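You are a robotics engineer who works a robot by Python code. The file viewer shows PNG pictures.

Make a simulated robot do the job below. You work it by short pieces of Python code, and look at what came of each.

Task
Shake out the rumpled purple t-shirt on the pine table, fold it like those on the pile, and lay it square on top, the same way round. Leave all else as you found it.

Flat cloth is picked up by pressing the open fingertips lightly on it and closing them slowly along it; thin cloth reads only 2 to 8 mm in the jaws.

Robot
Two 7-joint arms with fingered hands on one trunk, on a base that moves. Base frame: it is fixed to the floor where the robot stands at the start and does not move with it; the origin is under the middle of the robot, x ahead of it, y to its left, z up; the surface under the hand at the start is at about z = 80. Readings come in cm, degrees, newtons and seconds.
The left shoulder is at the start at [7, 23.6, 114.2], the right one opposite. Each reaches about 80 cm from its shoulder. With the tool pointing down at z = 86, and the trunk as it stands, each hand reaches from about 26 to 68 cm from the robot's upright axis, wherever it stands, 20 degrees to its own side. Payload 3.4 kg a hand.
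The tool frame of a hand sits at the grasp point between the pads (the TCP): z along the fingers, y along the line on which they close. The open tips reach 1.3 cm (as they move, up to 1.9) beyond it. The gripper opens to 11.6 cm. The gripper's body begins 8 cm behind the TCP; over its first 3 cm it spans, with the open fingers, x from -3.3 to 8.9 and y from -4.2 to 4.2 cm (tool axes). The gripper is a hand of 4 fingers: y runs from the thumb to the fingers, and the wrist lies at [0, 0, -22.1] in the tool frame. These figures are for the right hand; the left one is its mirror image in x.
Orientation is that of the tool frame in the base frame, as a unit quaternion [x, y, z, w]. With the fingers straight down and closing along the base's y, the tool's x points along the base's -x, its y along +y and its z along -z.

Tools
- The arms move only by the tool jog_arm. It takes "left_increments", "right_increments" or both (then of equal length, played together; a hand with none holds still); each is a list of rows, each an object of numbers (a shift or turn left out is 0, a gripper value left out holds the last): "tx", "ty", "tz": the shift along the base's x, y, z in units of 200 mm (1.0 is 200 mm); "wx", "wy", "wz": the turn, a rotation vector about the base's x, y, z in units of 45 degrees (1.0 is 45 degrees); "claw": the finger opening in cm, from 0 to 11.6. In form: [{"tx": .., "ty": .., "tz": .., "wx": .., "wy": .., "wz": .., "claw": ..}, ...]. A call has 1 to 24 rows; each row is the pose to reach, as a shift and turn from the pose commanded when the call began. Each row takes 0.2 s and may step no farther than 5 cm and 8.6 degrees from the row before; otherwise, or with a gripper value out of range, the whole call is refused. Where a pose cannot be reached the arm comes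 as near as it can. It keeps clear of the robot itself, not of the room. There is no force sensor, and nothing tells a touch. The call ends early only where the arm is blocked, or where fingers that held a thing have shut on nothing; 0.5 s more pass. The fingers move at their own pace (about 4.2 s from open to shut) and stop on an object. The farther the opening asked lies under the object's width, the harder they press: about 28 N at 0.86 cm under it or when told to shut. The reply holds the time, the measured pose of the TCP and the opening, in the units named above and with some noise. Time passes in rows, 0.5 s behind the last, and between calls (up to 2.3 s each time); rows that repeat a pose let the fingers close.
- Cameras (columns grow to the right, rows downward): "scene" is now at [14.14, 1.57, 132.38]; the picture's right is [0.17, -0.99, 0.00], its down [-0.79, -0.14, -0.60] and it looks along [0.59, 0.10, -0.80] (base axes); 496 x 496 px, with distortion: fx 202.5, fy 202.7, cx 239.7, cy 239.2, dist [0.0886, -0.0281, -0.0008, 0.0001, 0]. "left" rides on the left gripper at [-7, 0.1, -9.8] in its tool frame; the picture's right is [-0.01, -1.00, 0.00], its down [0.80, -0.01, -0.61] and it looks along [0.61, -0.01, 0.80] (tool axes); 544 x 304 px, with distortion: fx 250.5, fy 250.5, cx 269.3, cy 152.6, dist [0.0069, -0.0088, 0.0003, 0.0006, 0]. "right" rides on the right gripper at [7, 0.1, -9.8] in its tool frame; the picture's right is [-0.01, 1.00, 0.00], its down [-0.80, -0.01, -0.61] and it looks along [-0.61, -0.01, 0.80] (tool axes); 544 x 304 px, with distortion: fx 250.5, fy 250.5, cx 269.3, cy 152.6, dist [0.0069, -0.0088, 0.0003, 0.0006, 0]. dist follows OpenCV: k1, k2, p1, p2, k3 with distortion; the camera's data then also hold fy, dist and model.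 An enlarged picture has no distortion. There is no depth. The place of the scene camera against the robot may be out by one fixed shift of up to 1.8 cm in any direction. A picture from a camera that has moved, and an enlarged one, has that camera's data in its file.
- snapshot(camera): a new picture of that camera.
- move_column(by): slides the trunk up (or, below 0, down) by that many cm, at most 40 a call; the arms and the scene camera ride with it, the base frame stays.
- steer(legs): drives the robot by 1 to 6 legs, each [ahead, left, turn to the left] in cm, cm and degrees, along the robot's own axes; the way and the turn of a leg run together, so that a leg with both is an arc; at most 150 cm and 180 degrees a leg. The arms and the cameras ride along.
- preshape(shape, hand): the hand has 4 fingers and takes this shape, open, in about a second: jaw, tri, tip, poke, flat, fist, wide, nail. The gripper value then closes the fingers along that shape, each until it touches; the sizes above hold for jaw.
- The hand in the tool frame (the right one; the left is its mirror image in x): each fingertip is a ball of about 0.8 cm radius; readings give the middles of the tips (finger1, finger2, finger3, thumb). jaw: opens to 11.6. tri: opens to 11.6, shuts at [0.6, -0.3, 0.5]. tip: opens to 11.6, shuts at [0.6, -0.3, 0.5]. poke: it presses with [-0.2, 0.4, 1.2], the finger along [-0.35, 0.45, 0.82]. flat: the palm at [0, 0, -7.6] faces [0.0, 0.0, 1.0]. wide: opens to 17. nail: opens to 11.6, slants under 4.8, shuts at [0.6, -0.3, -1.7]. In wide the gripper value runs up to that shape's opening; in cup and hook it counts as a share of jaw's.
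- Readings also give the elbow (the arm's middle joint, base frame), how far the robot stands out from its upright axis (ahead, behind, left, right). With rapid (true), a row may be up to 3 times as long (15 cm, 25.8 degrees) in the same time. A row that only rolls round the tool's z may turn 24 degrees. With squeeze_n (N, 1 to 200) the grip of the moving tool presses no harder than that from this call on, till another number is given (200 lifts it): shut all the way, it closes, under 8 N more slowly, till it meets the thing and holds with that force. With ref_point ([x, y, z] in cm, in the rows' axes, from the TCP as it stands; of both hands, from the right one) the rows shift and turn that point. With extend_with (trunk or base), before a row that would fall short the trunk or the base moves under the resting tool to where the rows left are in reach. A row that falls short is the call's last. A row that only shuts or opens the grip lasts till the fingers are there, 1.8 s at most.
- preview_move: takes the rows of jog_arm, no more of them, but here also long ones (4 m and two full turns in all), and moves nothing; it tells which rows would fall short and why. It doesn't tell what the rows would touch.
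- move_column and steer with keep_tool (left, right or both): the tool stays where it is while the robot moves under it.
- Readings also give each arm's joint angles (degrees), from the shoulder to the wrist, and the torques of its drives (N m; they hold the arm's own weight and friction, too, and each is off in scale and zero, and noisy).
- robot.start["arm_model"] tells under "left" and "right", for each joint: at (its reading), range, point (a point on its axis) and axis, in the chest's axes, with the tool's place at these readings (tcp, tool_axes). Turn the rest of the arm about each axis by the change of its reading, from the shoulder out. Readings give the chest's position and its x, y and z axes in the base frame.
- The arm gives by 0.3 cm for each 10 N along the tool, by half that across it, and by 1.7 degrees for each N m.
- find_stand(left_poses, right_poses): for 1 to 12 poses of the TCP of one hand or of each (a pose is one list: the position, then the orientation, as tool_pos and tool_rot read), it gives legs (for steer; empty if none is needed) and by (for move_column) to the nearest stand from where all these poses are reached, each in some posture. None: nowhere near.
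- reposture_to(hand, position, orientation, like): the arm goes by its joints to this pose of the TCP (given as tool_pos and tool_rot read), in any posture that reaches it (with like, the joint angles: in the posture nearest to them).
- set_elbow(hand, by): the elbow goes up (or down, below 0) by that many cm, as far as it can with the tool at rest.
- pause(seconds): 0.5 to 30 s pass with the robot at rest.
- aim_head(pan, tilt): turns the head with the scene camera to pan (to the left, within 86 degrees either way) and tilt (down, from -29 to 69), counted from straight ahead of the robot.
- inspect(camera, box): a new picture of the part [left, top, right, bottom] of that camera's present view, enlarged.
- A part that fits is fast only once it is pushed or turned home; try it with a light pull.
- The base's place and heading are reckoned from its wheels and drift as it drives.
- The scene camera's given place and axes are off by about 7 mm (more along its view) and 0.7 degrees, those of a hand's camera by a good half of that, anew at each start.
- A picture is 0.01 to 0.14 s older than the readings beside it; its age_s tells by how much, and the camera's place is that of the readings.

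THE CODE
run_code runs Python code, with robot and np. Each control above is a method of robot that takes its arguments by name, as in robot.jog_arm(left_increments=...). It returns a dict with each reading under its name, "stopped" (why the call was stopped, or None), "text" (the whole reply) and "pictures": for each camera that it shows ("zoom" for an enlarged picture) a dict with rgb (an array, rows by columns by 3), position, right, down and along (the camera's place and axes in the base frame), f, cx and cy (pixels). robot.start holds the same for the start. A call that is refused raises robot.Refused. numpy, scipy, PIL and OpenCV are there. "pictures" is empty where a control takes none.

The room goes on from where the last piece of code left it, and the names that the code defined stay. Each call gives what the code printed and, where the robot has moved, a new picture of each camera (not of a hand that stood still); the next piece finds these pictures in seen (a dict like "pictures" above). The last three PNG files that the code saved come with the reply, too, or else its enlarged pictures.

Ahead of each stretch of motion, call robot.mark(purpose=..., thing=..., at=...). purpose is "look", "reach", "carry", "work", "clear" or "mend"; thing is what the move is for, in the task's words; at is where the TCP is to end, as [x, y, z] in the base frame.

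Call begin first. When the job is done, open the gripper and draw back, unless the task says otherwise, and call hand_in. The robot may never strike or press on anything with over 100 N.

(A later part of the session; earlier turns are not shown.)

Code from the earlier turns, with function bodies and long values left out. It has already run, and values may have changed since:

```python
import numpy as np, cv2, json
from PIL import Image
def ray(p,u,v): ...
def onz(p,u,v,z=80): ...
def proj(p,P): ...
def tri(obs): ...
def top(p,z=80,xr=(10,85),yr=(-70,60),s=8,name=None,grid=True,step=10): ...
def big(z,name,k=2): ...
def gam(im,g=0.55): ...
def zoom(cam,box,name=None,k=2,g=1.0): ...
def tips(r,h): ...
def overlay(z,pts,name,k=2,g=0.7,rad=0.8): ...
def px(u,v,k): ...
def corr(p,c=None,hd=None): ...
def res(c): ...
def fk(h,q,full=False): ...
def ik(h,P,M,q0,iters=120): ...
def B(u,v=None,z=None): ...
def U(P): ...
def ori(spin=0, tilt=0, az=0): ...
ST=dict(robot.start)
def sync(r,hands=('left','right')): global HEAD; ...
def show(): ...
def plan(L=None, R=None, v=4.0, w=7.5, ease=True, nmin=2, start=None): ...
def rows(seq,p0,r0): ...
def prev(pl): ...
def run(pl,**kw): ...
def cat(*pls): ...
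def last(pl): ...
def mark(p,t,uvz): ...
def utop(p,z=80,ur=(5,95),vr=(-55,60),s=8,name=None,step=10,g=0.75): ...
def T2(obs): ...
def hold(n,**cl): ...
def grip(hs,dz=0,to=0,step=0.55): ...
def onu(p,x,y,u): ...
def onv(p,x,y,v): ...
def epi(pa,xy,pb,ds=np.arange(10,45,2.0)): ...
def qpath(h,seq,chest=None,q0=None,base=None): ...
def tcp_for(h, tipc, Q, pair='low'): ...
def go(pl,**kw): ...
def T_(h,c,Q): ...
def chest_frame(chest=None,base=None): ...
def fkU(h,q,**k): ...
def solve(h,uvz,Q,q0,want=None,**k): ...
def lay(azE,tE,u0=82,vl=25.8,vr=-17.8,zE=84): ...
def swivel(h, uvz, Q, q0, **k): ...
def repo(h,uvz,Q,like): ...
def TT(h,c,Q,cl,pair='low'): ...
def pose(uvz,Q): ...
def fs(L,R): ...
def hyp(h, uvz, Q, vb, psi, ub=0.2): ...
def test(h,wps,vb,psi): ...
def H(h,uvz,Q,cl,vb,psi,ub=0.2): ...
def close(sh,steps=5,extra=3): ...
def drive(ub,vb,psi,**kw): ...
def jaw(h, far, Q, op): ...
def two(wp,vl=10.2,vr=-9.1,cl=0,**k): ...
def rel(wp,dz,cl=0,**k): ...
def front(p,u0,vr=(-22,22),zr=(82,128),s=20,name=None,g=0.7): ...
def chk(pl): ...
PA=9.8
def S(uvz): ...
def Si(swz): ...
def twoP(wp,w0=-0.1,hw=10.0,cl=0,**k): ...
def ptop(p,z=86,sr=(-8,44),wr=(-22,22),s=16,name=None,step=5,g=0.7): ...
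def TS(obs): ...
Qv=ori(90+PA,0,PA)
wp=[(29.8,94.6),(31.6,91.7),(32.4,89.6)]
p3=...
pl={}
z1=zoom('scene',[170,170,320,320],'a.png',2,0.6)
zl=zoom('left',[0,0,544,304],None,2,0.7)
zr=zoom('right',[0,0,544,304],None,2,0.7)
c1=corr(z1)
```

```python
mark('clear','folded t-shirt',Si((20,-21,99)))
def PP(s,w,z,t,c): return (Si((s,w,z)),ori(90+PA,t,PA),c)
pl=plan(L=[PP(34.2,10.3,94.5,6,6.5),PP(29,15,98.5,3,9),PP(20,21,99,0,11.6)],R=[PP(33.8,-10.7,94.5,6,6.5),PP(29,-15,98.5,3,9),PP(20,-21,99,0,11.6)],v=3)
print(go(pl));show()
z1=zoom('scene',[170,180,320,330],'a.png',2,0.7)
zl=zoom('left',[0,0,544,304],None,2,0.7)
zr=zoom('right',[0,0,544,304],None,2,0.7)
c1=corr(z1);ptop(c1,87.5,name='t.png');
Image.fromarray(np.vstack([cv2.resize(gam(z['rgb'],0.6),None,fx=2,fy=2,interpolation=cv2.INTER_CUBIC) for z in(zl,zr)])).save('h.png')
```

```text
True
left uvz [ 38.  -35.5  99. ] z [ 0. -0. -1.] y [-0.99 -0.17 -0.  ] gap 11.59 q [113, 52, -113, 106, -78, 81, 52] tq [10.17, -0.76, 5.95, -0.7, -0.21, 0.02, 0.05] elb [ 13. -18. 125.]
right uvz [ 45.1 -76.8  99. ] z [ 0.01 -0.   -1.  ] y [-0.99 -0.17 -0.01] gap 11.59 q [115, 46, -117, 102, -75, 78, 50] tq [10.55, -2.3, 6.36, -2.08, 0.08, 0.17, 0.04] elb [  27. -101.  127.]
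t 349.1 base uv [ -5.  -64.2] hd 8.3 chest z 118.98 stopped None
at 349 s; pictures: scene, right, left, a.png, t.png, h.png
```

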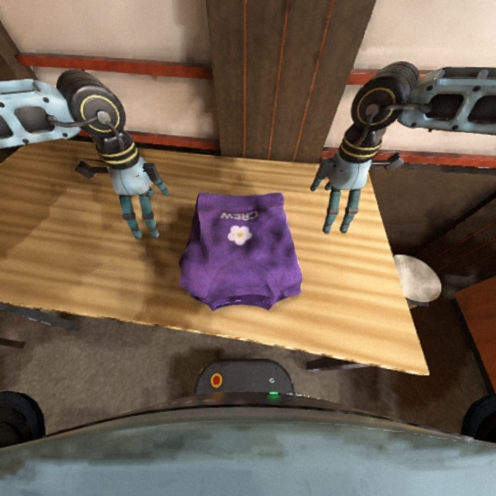

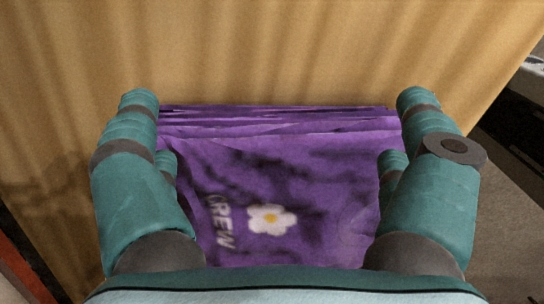

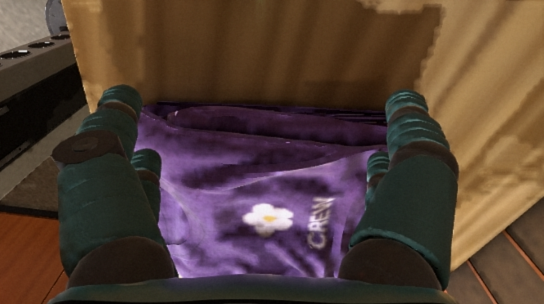

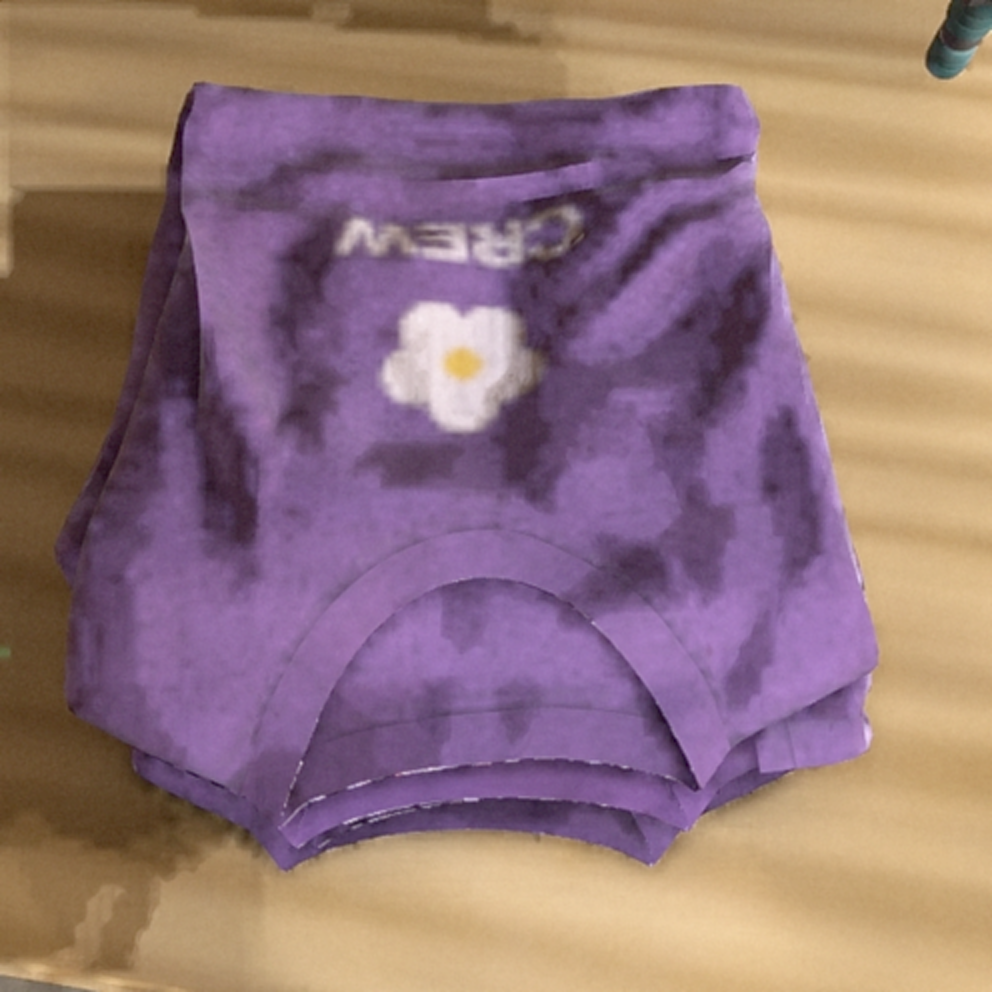

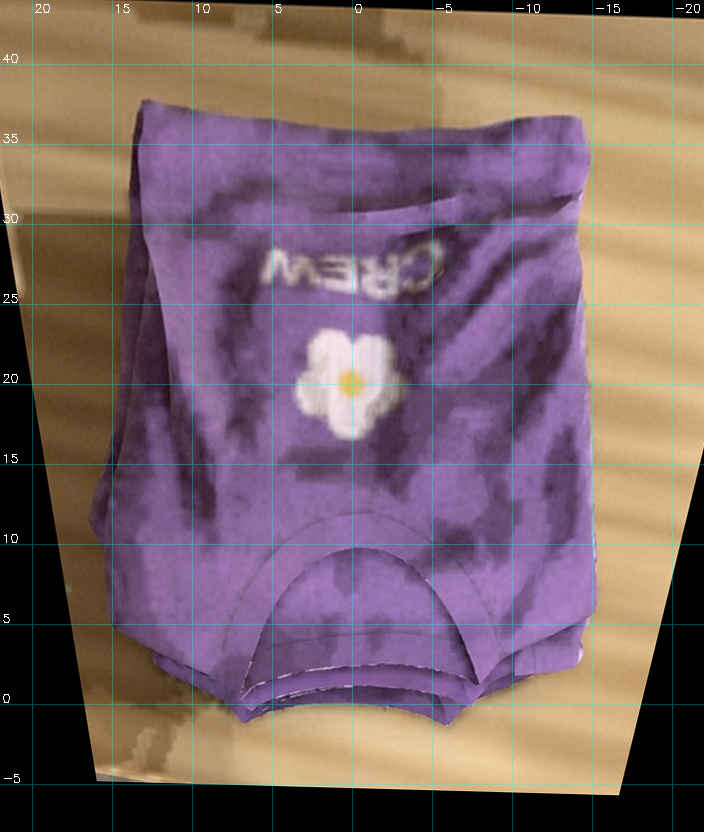

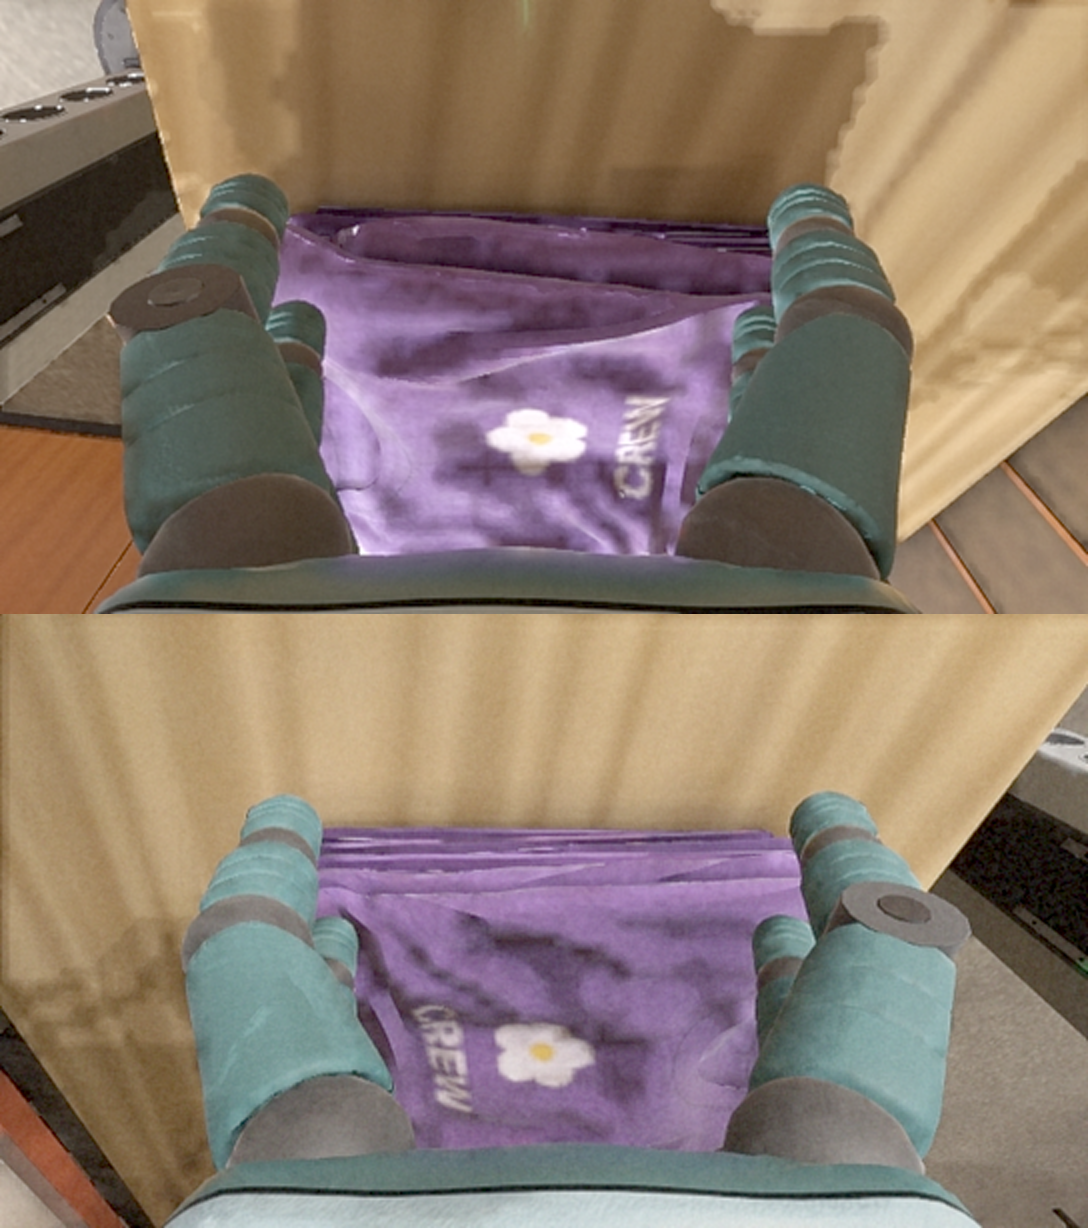

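```python
za=zoom('left',[135,85,265,175],'a.png',2,0.5)
zb=zoom('left',[260,85,400,175],'b.png',2,0.5)
zc=zoom('right',[150,85,420,190],'c.png',2,0.7)
print('flower',TS([(c1,*px(461,363,2)),(zl,*px(540,438,2)),(zr,*px(541,1051-614,2))]))
print(za['rgb'].shape,zc['rgb'].shape)
```

```text
flower (array([20.32,  0.16, 86.75]), [0.24, 0.15, 0.12])
(307, 544, 3) (307, 544, 3)
at 349 s; pictures: a.png, b.png, c.png
```

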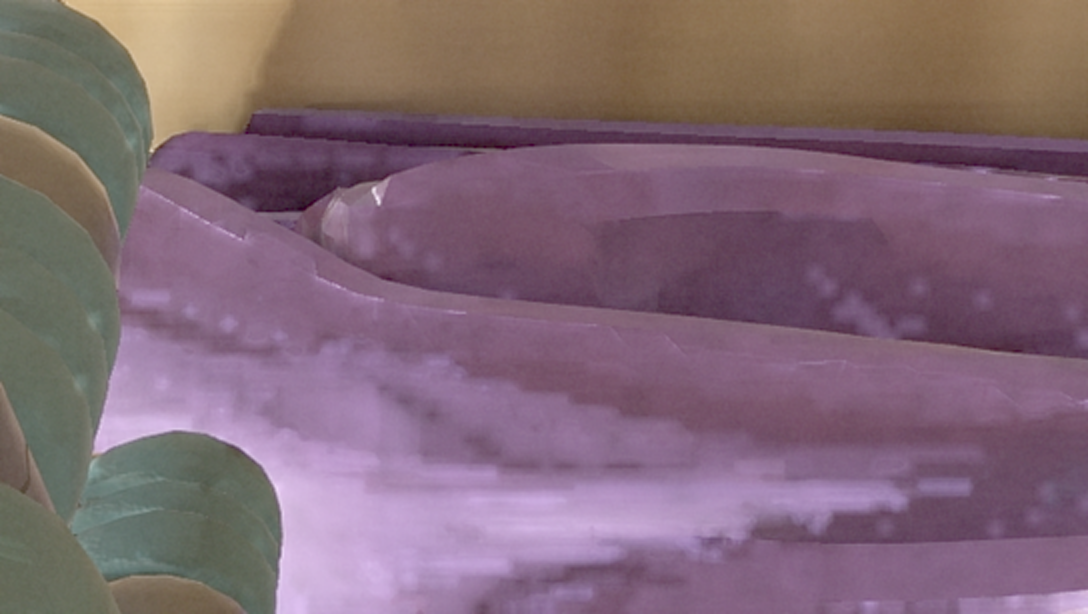

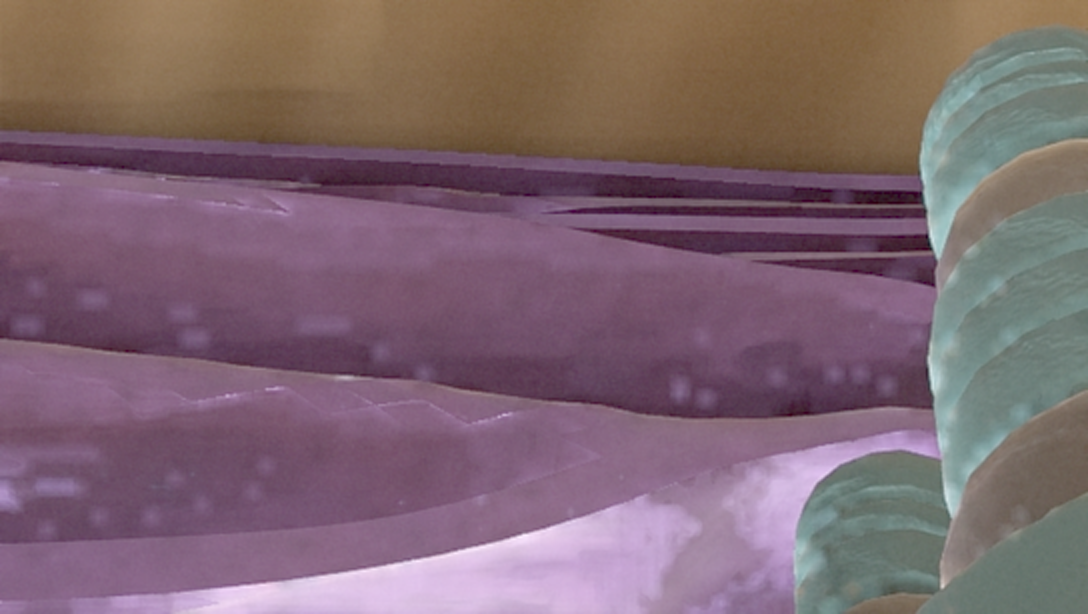

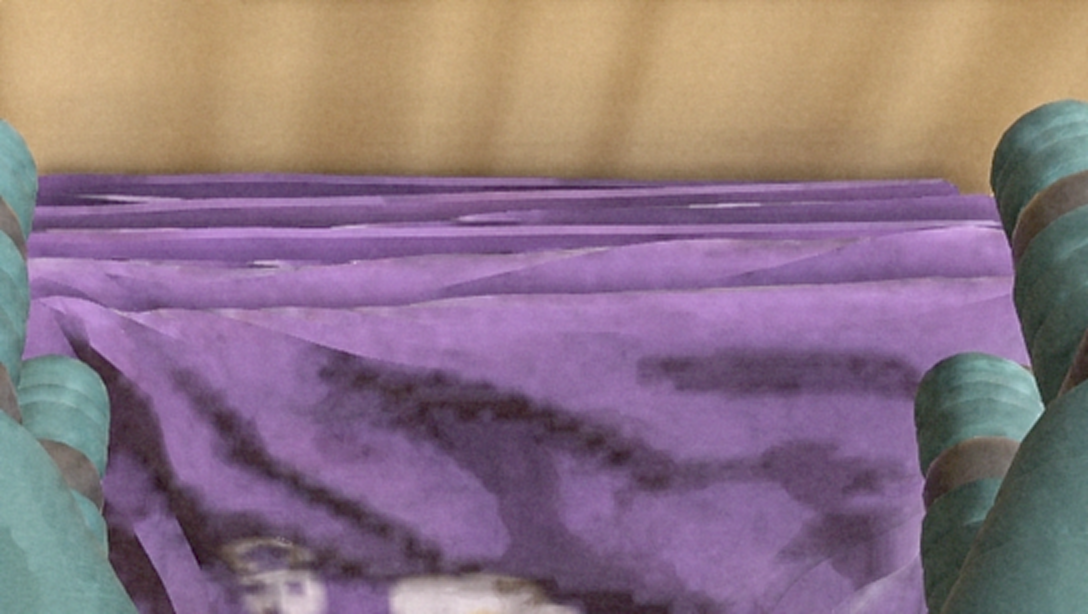

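```python
zd=zoom('scene',[172,188,222,308],'a.png',2,0.5)
ze=zoom('scene',[172,245,232,315],'b.png',2,0.5)
def curve_match(pa,ca,pb,cb):
    cb=np.array(cb,float);t=np.linspace(0,len(cb)-1,200);cbi=np.c_[np.interp(t,range(len(cb)),cb[:,0]),np.interp(t,range(len(cb)),cb[:,1])]
    out=[]
    for a in ca:
        best=min(((tri([(pa,*px(*a,2)),(pb,*px(*b,2))])) for b in cbi),key=lambda r:sum(r[1]))
        out.append((S(U(best[0])).round(1).tolist(),round(sum(best[1]),2)))
    return out
print('ridge',curve_match(zl,[(740,306),(680,322),(600,342),(520,362),(440,379),(385,378)],c1,[(183,190),(186,215),(197,290),(203,350),(225,420),(255,490),(262,560)]))
print('top edge',curve_match(zl,[(700,296),(600,288),(500,277),(400,263),(345,256),(292,228)],c1,[(187,230),(165,310),(135,400),(110,470),(88,530),(72,590),(66,700)]))
print('hem edge',curve_match(zl,[(760,255),(680,240),(600,230),(500,222),(400,217),(355,228)],c1,[(183,115),(165,190),(145,290),(120,390),(95,460),(60,535),(57,552)]))
print('curl',TS([(c1,*px(59,556,2)),(zl,*px(355,229,2))]))
```

```text
ridge [([30.3, 12.9, 88.0], 0.38), ([27.3, 12.4, 88.8], 0.02), ([23.2, 11.5, 89.5], 0.02), ([19.1, 10.8, 90.2], 0.02), ([14.8, 9.2, 89.9], 0.02), ([11.4, 8.2, 88.9], 0.0)]
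top edge [([28.6, 12.8, 87.0], 0.22), ([23.2, 13.4, 87.3], 0.04), ([18.0, 14.2, 87.5], 0.04), ([13.1, 15.1, 87.7], 0.04), ([10.4, 15.4, 87.7], 0.02), ([7.2, 15.9, 85.7], 0.02)]
hem edge [([31.9, 14.5, 85.6], 0.02), ([27.7, 14.9, 84.9], 0.06), ([23.3, 15.4, 84.7], 0.0), ([17.9, 16.0, 85.1], 0.02), ([13.0, 16.8, 86.1], 0.02), ([11.3, 16.6, 87.4], 0.5)]
curl (array([11.22, 16.51, 87.23]), [0.21, 0.21])
at 349 s; pictures: a.png, b.png
```

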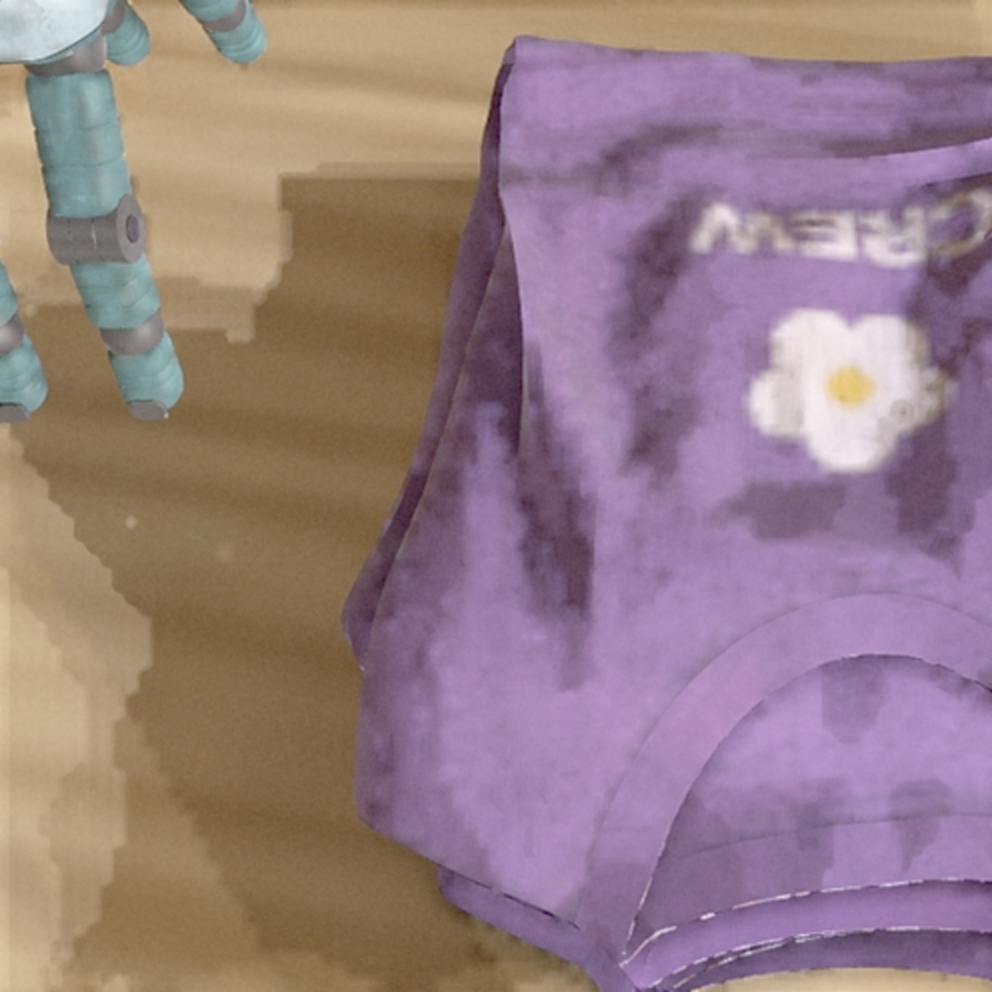

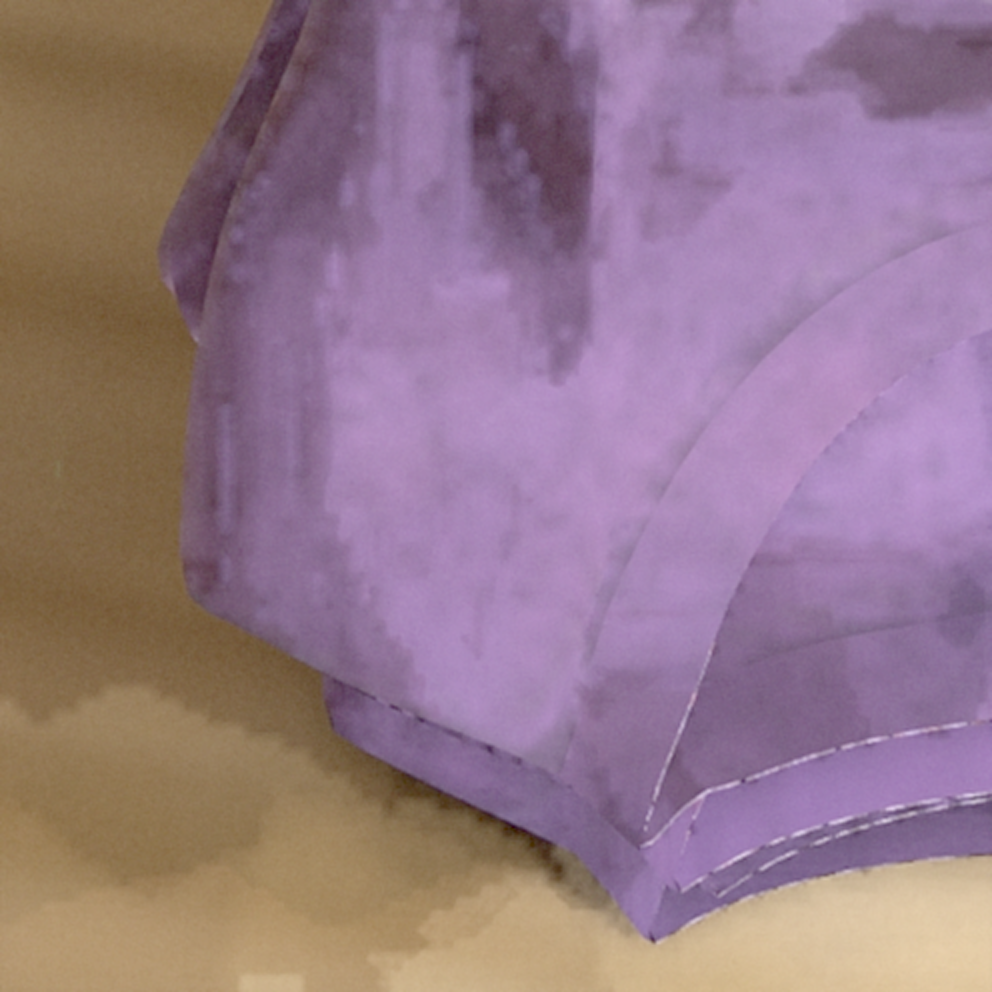

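```python
print('right top edge',curve_match(zr,[(360,282),(450,280),(550,277),(650,272),(750,267)],c1,[(757,150),(760,215),(790,310),(815,400),(835,500),(862,600),(877,660)]))
for tt in(0,3,6):
    pa=plan(L=[PP(28,14,96,0,8),PP(34.4,10,92,tt,5.2),PP(34.4,10,86.8,tt,5.2),PP(32.2,10,86.8,0,0)],R=[PP(28,-14,96,0,8),PP(33.4,-10,92,tt,5.2),PP(33.4,-10,86.8,tt,5.2),PP(31.2,-10,86.8,0,0)],v=3)
    print(tt,chk(pa))
for s0 in(-3,-4.5,-6):
    pb=twoP([(15,105,0),(3,116,0),(s0,123,0),(s0,118,0),(0,116.8,0),(6,116,0),(11,113.3,0)],v=3)
    print(s0,chk(pb))
```

```text
right top edge [([29.2, -14.0, 88.2], 0.0), ([24.7, -14.1, 88.2], 0.0), ([19.7, -14.4, 88.4], 0.04), ([14.8, -14.6, 88.3], 0.04), ([9.8, -14.8, 88.1], 0.04)]
0 every row is in reach 
3 every row is in reach 
6 every row is in reach 
-3 every row is in reach 
-4.5 every row is in reach 
-6 every row is in reach
at 349 s; pictures: scene
```

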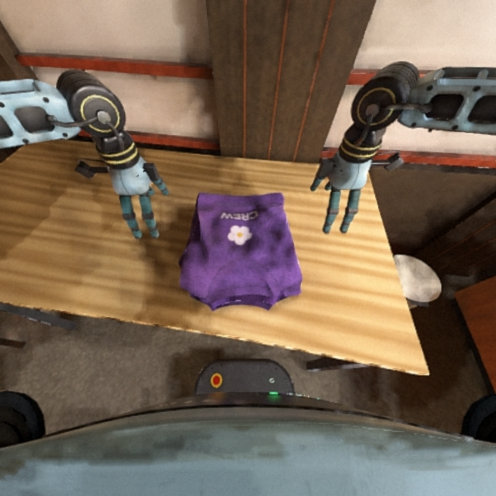

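```python
mark('mend','folded t-shirt',Si((33.2,-10.2,92)))
pa=plan(L=[PP(29.5,13.5,96.5,0,7),PP(34.2,9.8,92.3,0,5.2)],R=[PP(29,-13.7,96.5,0,7),PP(33.2,-10.2,92.3,0,5.2)],v=2.6)
print(len(pa['left']),go(pa));show()
zl=zoom('left',[0,0,544,304],None,2,0.7)
zr=zoom('right',[0,0,544,304],None,2,0.7)
Image.fromarray(np.vstack([cv2.resize(gam(z['rgb'],0.6),None,fx=2,fy=2,interpolation=cv2.INTER_CUBIC) for z in(zl,zr)])).save('h.png')
a=ptop(zl,87,sr=(22,44),wr=(-18,18),s=15,g=0.6);b=ptop(zr,87,sr=(22,44),wr=(-18,18),s=15);Image.fromarray(np.hstack([a,b])).save('t.png')
for h in('left','right'): print(h,np.array([S(U(t)) for t in tips(ST,h)]).round(1).tolist())
```

```text
10 True
left uvz [ 53.9 -44.   92.3] z [ 0.  0. -1.] y [-0.99 -0.17  0.  ] gap 5.18 q [94, 10, -110, 45, -74, 79, 35] tq [14.65, 0.21, 4.04, -1.17, -0.18, 0.01, 0.04] elb [ 25. -34. 120.]
right uvz [ 56.4 -63.9  92.3] z [ 0. -0. -1.] y [-0.99 -0.17 -0.  ] gap 5.12 q [94, 6, -112, 44, -72, 78, 34] tq [14.67, -0.12, 4.37, -2.35, 0.0, 0.09, 0.04] elb [ 32. -83. 120.]
t 352.5 base uv [ -5.  -64.2] hd 8.3 chest z 119.04 stopped None
left [[30.7, 11.8, 91.9], [30.8, 8.0, 91.8], [37.7, 8.1, 91.9], [37.6, 11.8, 91.7]]
right [[29.9, -11.9, 91.7], [29.9, -8.2, 91.8], [36.6, -8.1, 91.8], [36.6, -12.0, 91.8]]
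at 353 s; pictures: scene, right, left, h.png, t.png
```

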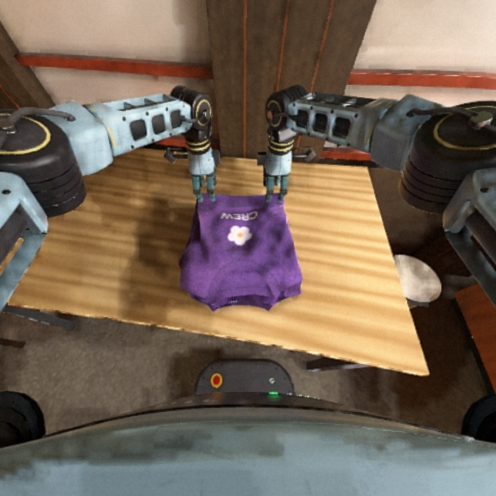

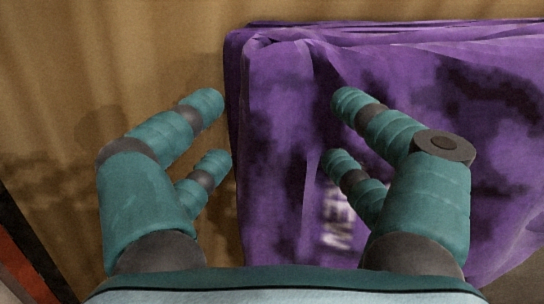

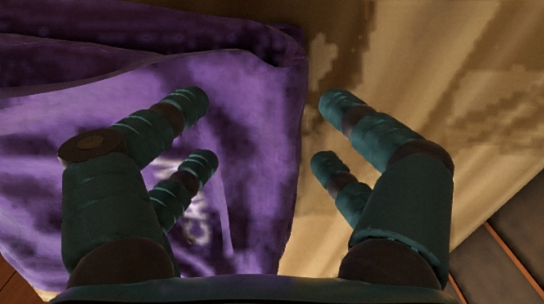

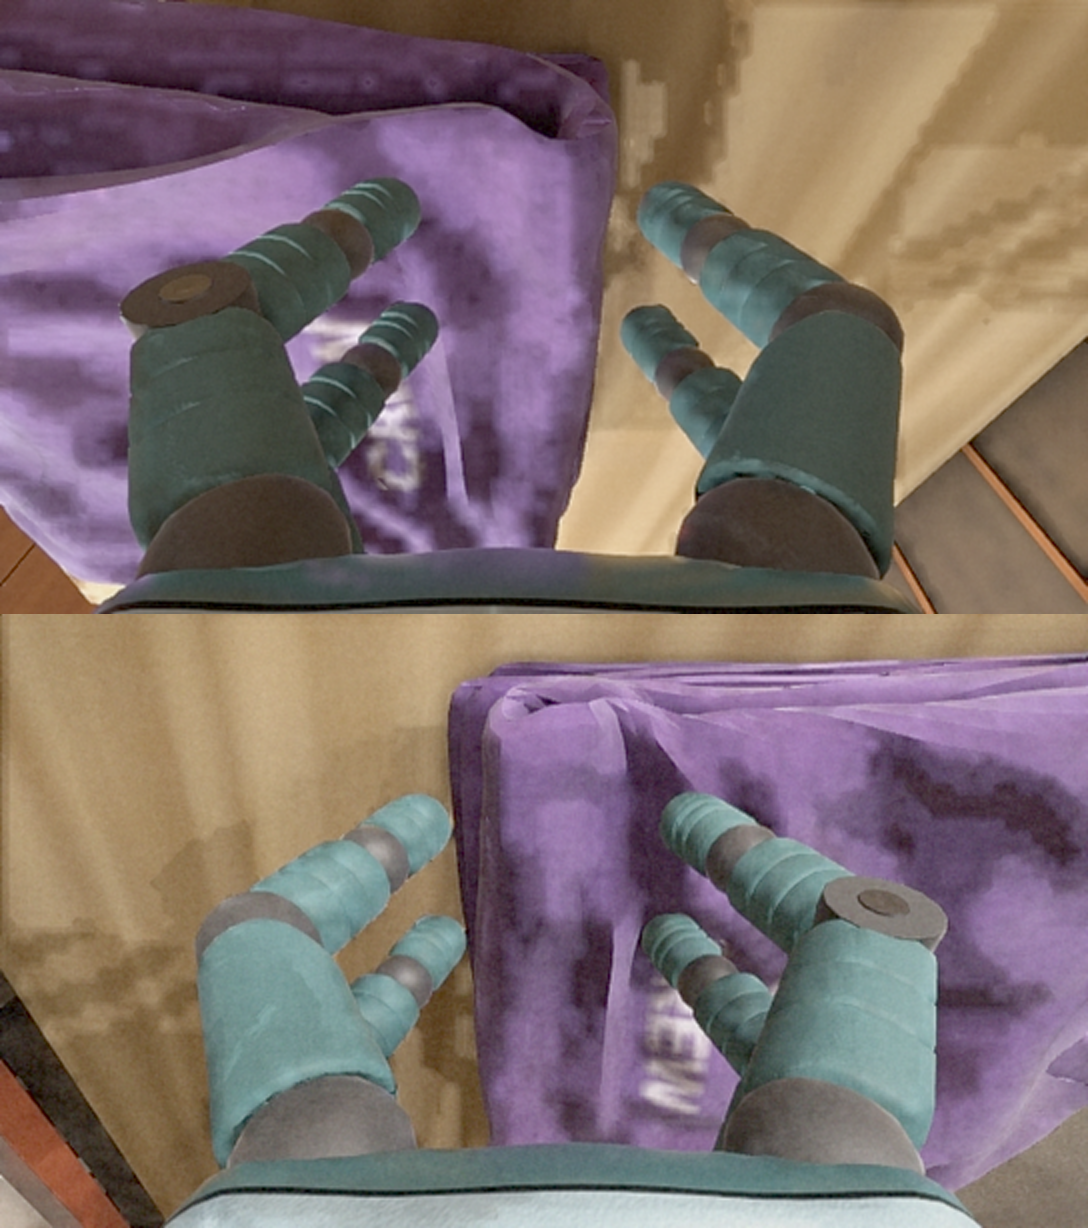

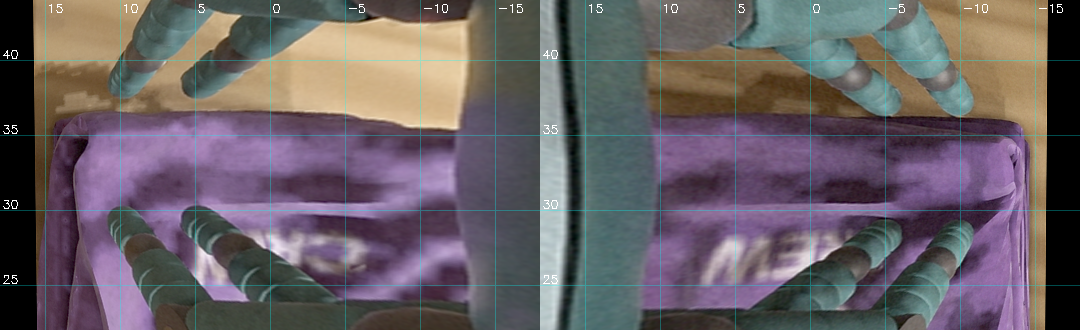

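```python
pa=plan(L=[PP(34.9,9.8,90,2,4.7),PP(35.0,9.8,87.0,2,4.7)],R=[PP(33.8,-10.2,90,2,4.7),PP(33.8,-10.2,87.0,2,4.7)],v=1.8)
tq0={h:np.array(ST[h+'_joint torques']) for h in('left','right')}
print(len(pa['left']),go(pa));show()
def both(name='h.png',g=0.6):
    global zl,zr
    zl=zoom('left',[0,0,544,304]);zr=zoom('right',[0,0,544,304])
    Image.fromarray(np.vstack([cv2.resize(gam(z['rgb'],g),None,fx=2,fy=2,interpolation=cv2.INTER_CUBIC) for z in(zl,zr)])).save(name)
both()
for h in('left','right'): print(h,S(U(ST[h+'_tool_pos'])).round(2),np.array([S(U(t)) for t in tips(ST,h)]).round(2).tolist(),(np.array(ST[h+'_joint torques'])-tq0[h]).round(1))
```

```text
6 True
left uvz [ 54.4 -43.9  87.9] z [ 0.03  0.   -1.  ] y [-0.98 -0.17 -0.03] gap 4.56 q [88, 6, -111, 38, -75, 74, 32] tq [4.92, 0.06, -0.02, 0.84, -0.2, -0.22, 0.04] elb [ 25. -36. 117.]
right uvz [ 56.7 -63.8  87.9] z [ 0.03  0.   -1.  ] y [-0.99 -0.17 -0.03] gap 4.59 q [88, 2, -113, 36, -73, 74, 31] tq [4.29, -0.96, 0.34, -0.13, -0.07, -0.17, 0.05] elb [ 32. -81. 117.]
t 354.3 base uv [ -5.  -64.2] hd 8.3 chest z 119.1 stopped None
left [34.67  9.92 87.86] [[31.82, 11.86, 87.33], [31.86, 8.05, 87.42], [37.8, 8.04, 87.41], [37.92, 11.7, 87.53]] [-9.7 -0.2 -4.1  2.  -0.  -0.2  0. ]
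right [ 33.6 -10.1  87.9] [[30.81, -12.0, 87.38], [30.73, -8.21, 87.49], [36.64, -8.21, 87.52], [36.81, -11.96, 87.45]] [-10.4  -0.8  -4.    2.2  -0.1  -0.3   0. ]
at 354 s; pictures: scene, right, left, h.png
```

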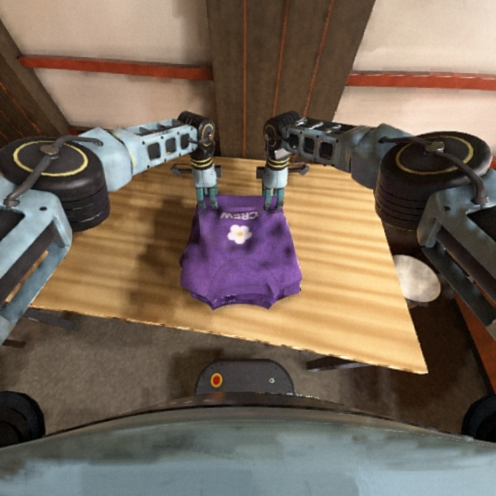

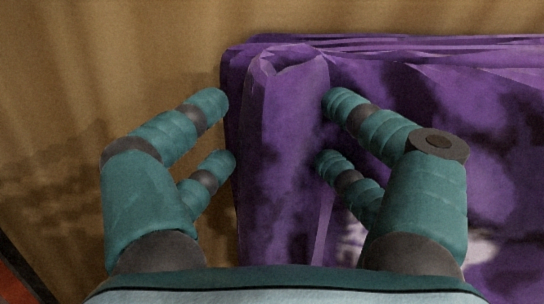

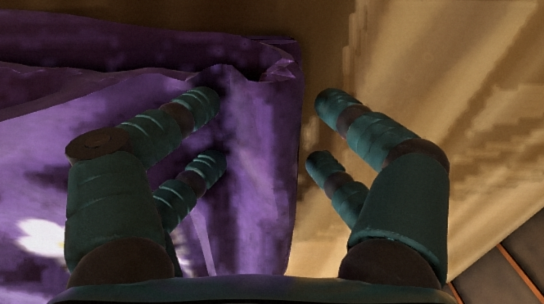

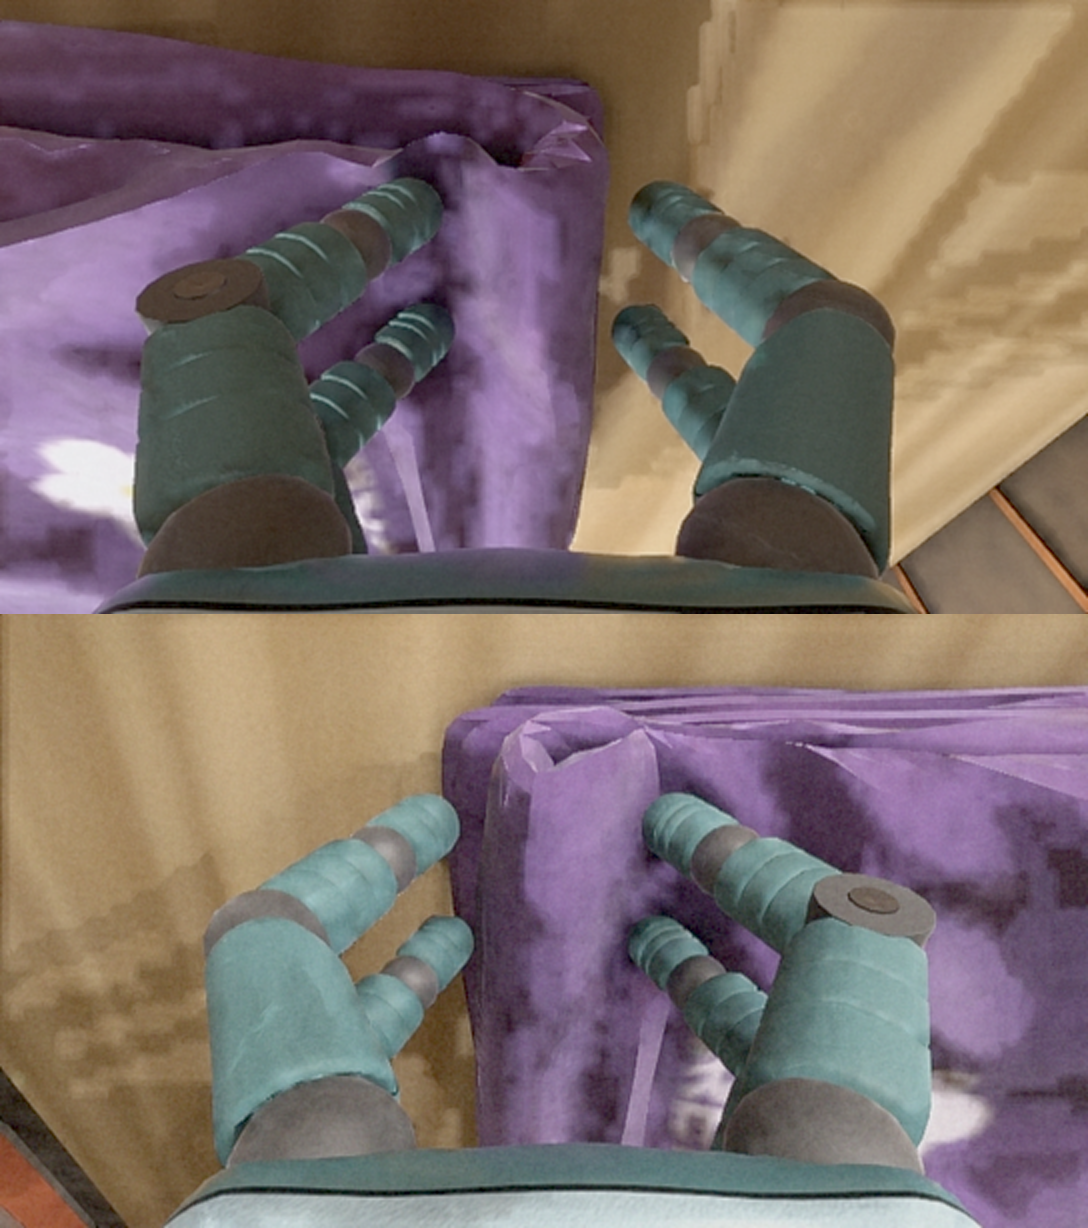

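```python
ops=[4.6,4.1,3.6,3.1,2.6,2.1,1.6,1.1,0.6,0,0,0]
tl=[1.5,0.5,-0.5,-1.5,-2.5,-3.5,-4,-4.5,-5,-5,-5,-5]
pl={}
for h,s0,w in(('left',31.9,9.8),('right',30.75,-10.2)):
    s=[]
    for o,t in zip(ops,tl):
        tr=np.radians(t);e=max(o,0.9)/2+0.8
        p=np.array([s0,w,87.0])+e*np.array([np.cos(tr),0,np.sin(tr)])-0.45*np.array([np.sin(tr),0,-np.cos(tr)])
        s.append((B(Si(p)),ori(90+PA,t,PA),o))
    pl[h]=s
print(go(pl));show();both()
z1=zoom('scene',[180,170,310,300],'a.png',2,0.7)
for h in('left','right'): print(h,S(U(ST[h+'_tool_pos'])).round(2),np.array([S(U(t)) for t in tips(ST,h)]).round(2).tolist(),(np.array(ST[h+'_joint torques'])-tq0[h]).round(1))
```

```text
True
left uvz [ 53.1 -44.2  87.6] z [-0.08 -0.02 -1.  ] y [-0.98 -0.17  0.08] gap 2.02 q [86, 3, -110, 32, -72, 80, 29] tq [10.07, 0.09, 1.22, 0.2, -0.07, 0.77, 0.03] elb [ 26. -37. 116.]
right uvz [ 55.4 -64.   87.6] z [-0.08 -0.01 -1.  ] y [-0.98 -0.17  0.08] gap 1.9 q [87, 0, -112, 31, -71, 80, 28] tq [9.62, -1.04, 1.93, -0.6, 0.5, 0.83, 0.06] elb [ 32. -80. 116.]
t 357.0 base uv [ -5.  -64.2] hd 8.3 chest z 119.05 stopped None
left [33.33  9.84 87.65] [[32.4, 11.69, 87.59], [32.31, 7.85, 87.68], [34.35, 7.91, 87.54], [34.42, 11.66, 87.46]] [-4.6 -0.1 -2.8  1.4  0.1  0.8 -0. ]
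right [ 32.29 -10.09  87.64] [[31.35, -12.04, 87.65], [31.37, -8.14, 87.61], [33.27, -8.13, 87.43], [33.46, -11.87, 87.33]] [-5.1 -0.9 -2.4  1.8  0.5  0.7  0. ]
at 357 s; pictures: scene, right, left, h.png, a.png
```

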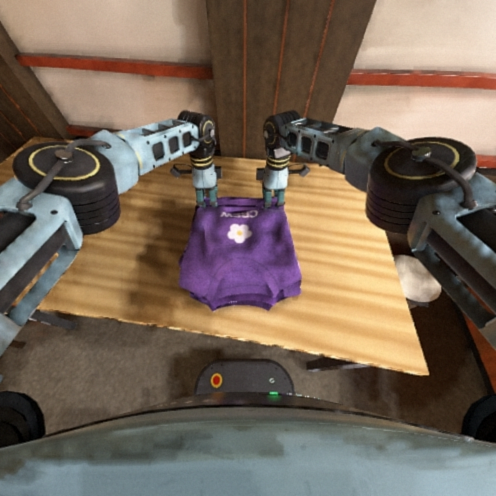

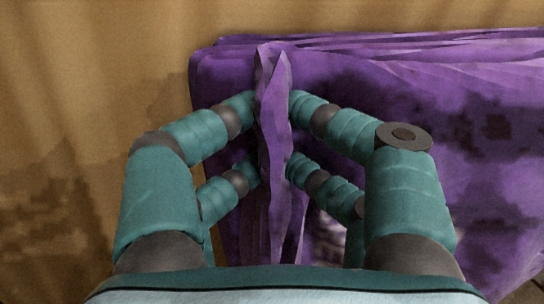

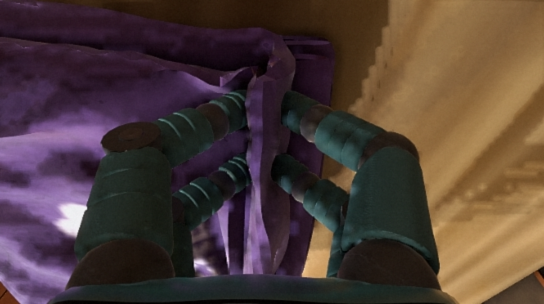

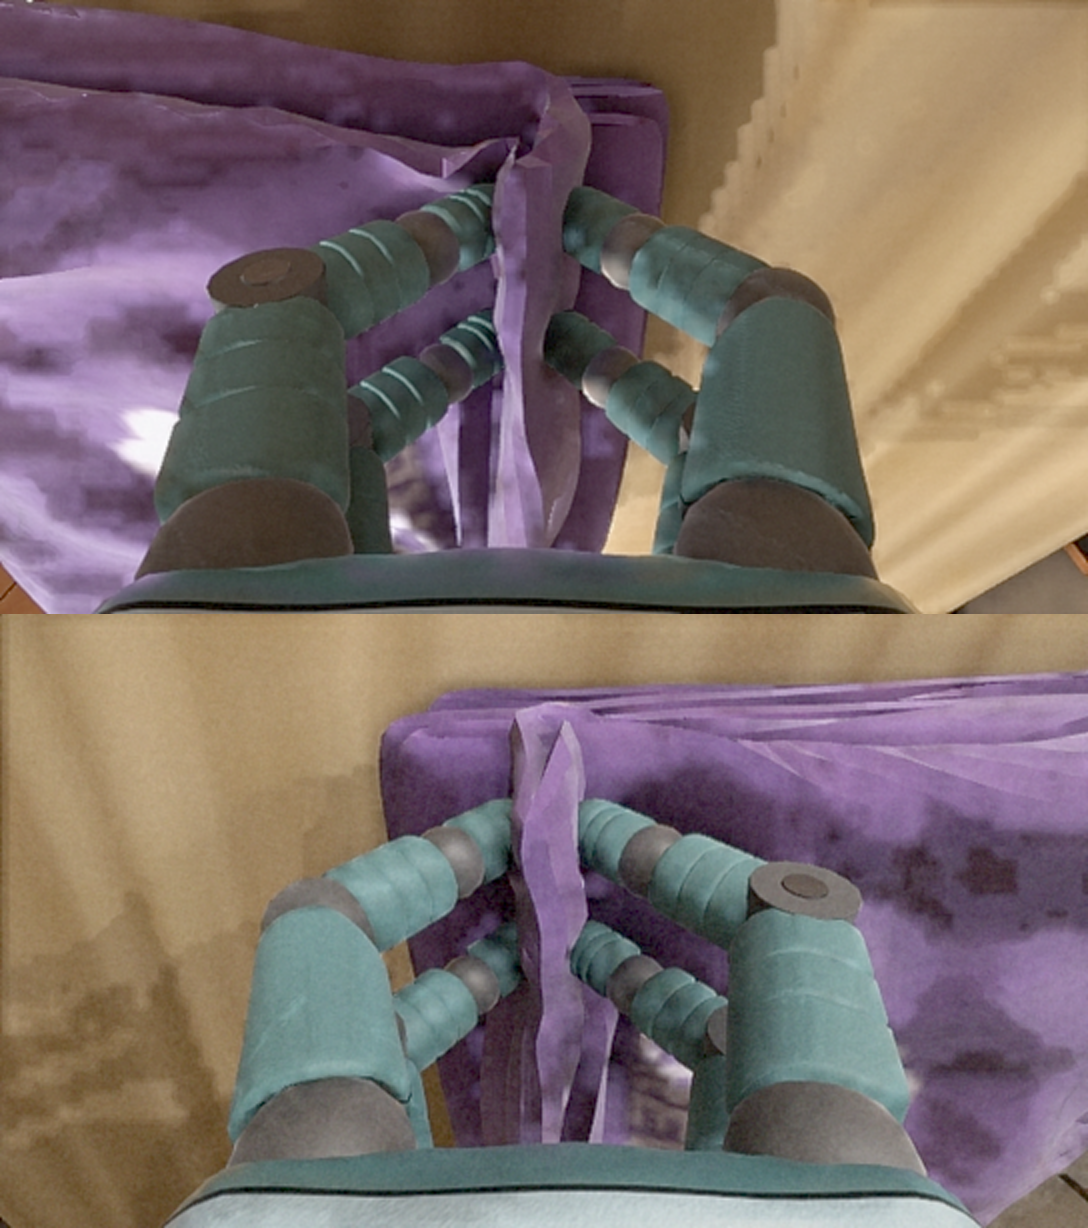

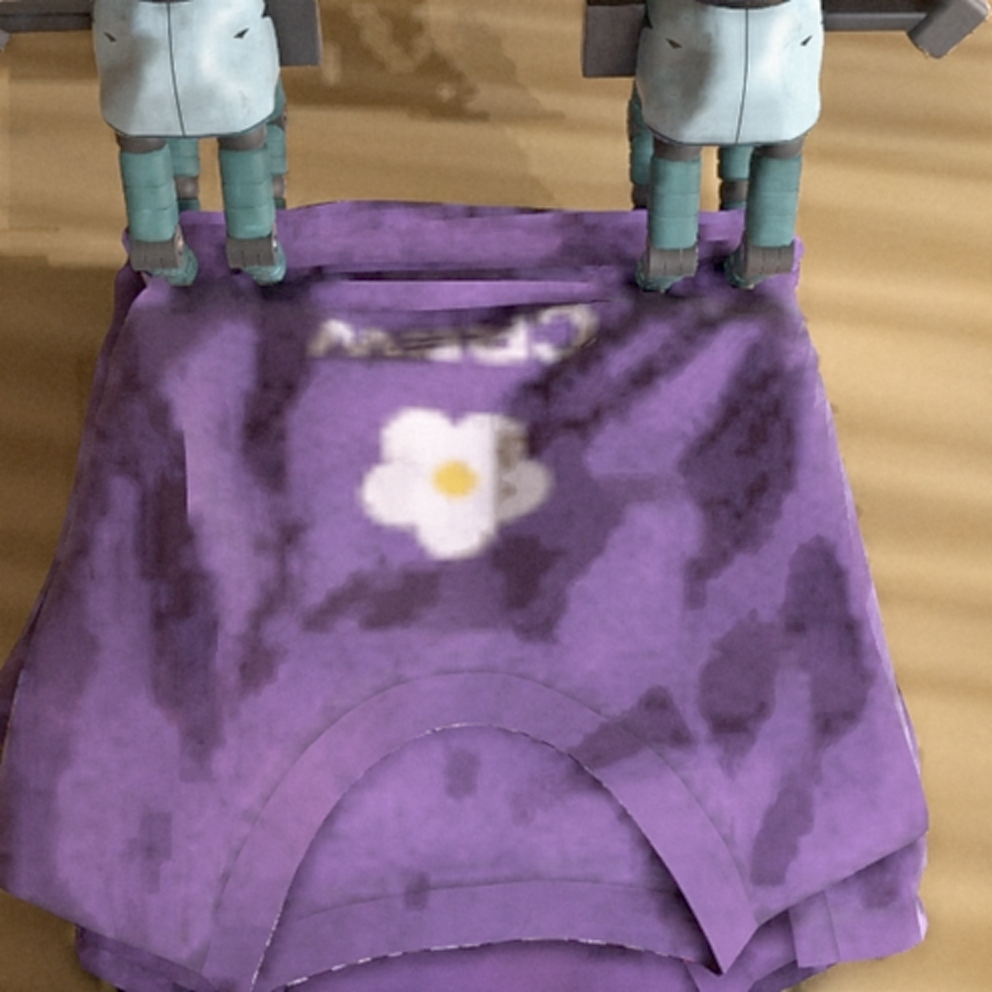

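```python
mark('mend','folded t-shirt',Si((-4.8,-10.3,122.5)))
wp=[(32,91,-3,0.5),(27.5,97,0,0.4),(19.5,105,0,0.25),(11,113,0,0.1),(3,120,0,0),(-4.8,122.5,0,0)]
pl=plan(L=[PP(s+d,9.8+0.15*(1-d*2),z,t,0) for s,z,t,d in wp],R=[PP(s-d,-10.2-0.15*(1-d*2),z,t,0) for s,z,t,d in wp],v=2.6)
print(len(pl['left']),go(pl));show();both()
z1=zoom('scene',[0,0,496,496],'a.png',2,0.7)
```

```text
23 True
left uvz [ 15.4 -50.5 122.5] z [-0. -0. -1.] y [-0.98 -0.17  0.  ] gap 1.82 q [144, 42, -84, 123, -33, 100, 90] tq [5.41, -0.93, 2.68, -4.2, -0.18, 0.16, 0.03] elb [  9. -22. 137.]
right uvz [ 18.9 -70.6 122.4] z [ 0.   -0.01 -1.  ] y [-0.99 -0.17 -0.  ] gap 1.82 q [146, 41, -88, 122, -33, 99, 86] tq [5.08, -1.46, 3.34, -5.01, 0.04, 0.36, 0.04] elb [  20. -100.  138.]
t 362.2 base uv [ -5.  -64.2] hd 8.3 chest z 119.02 stopped None
at 364 s; pictures: scene, right, left, h.png, a.png
```

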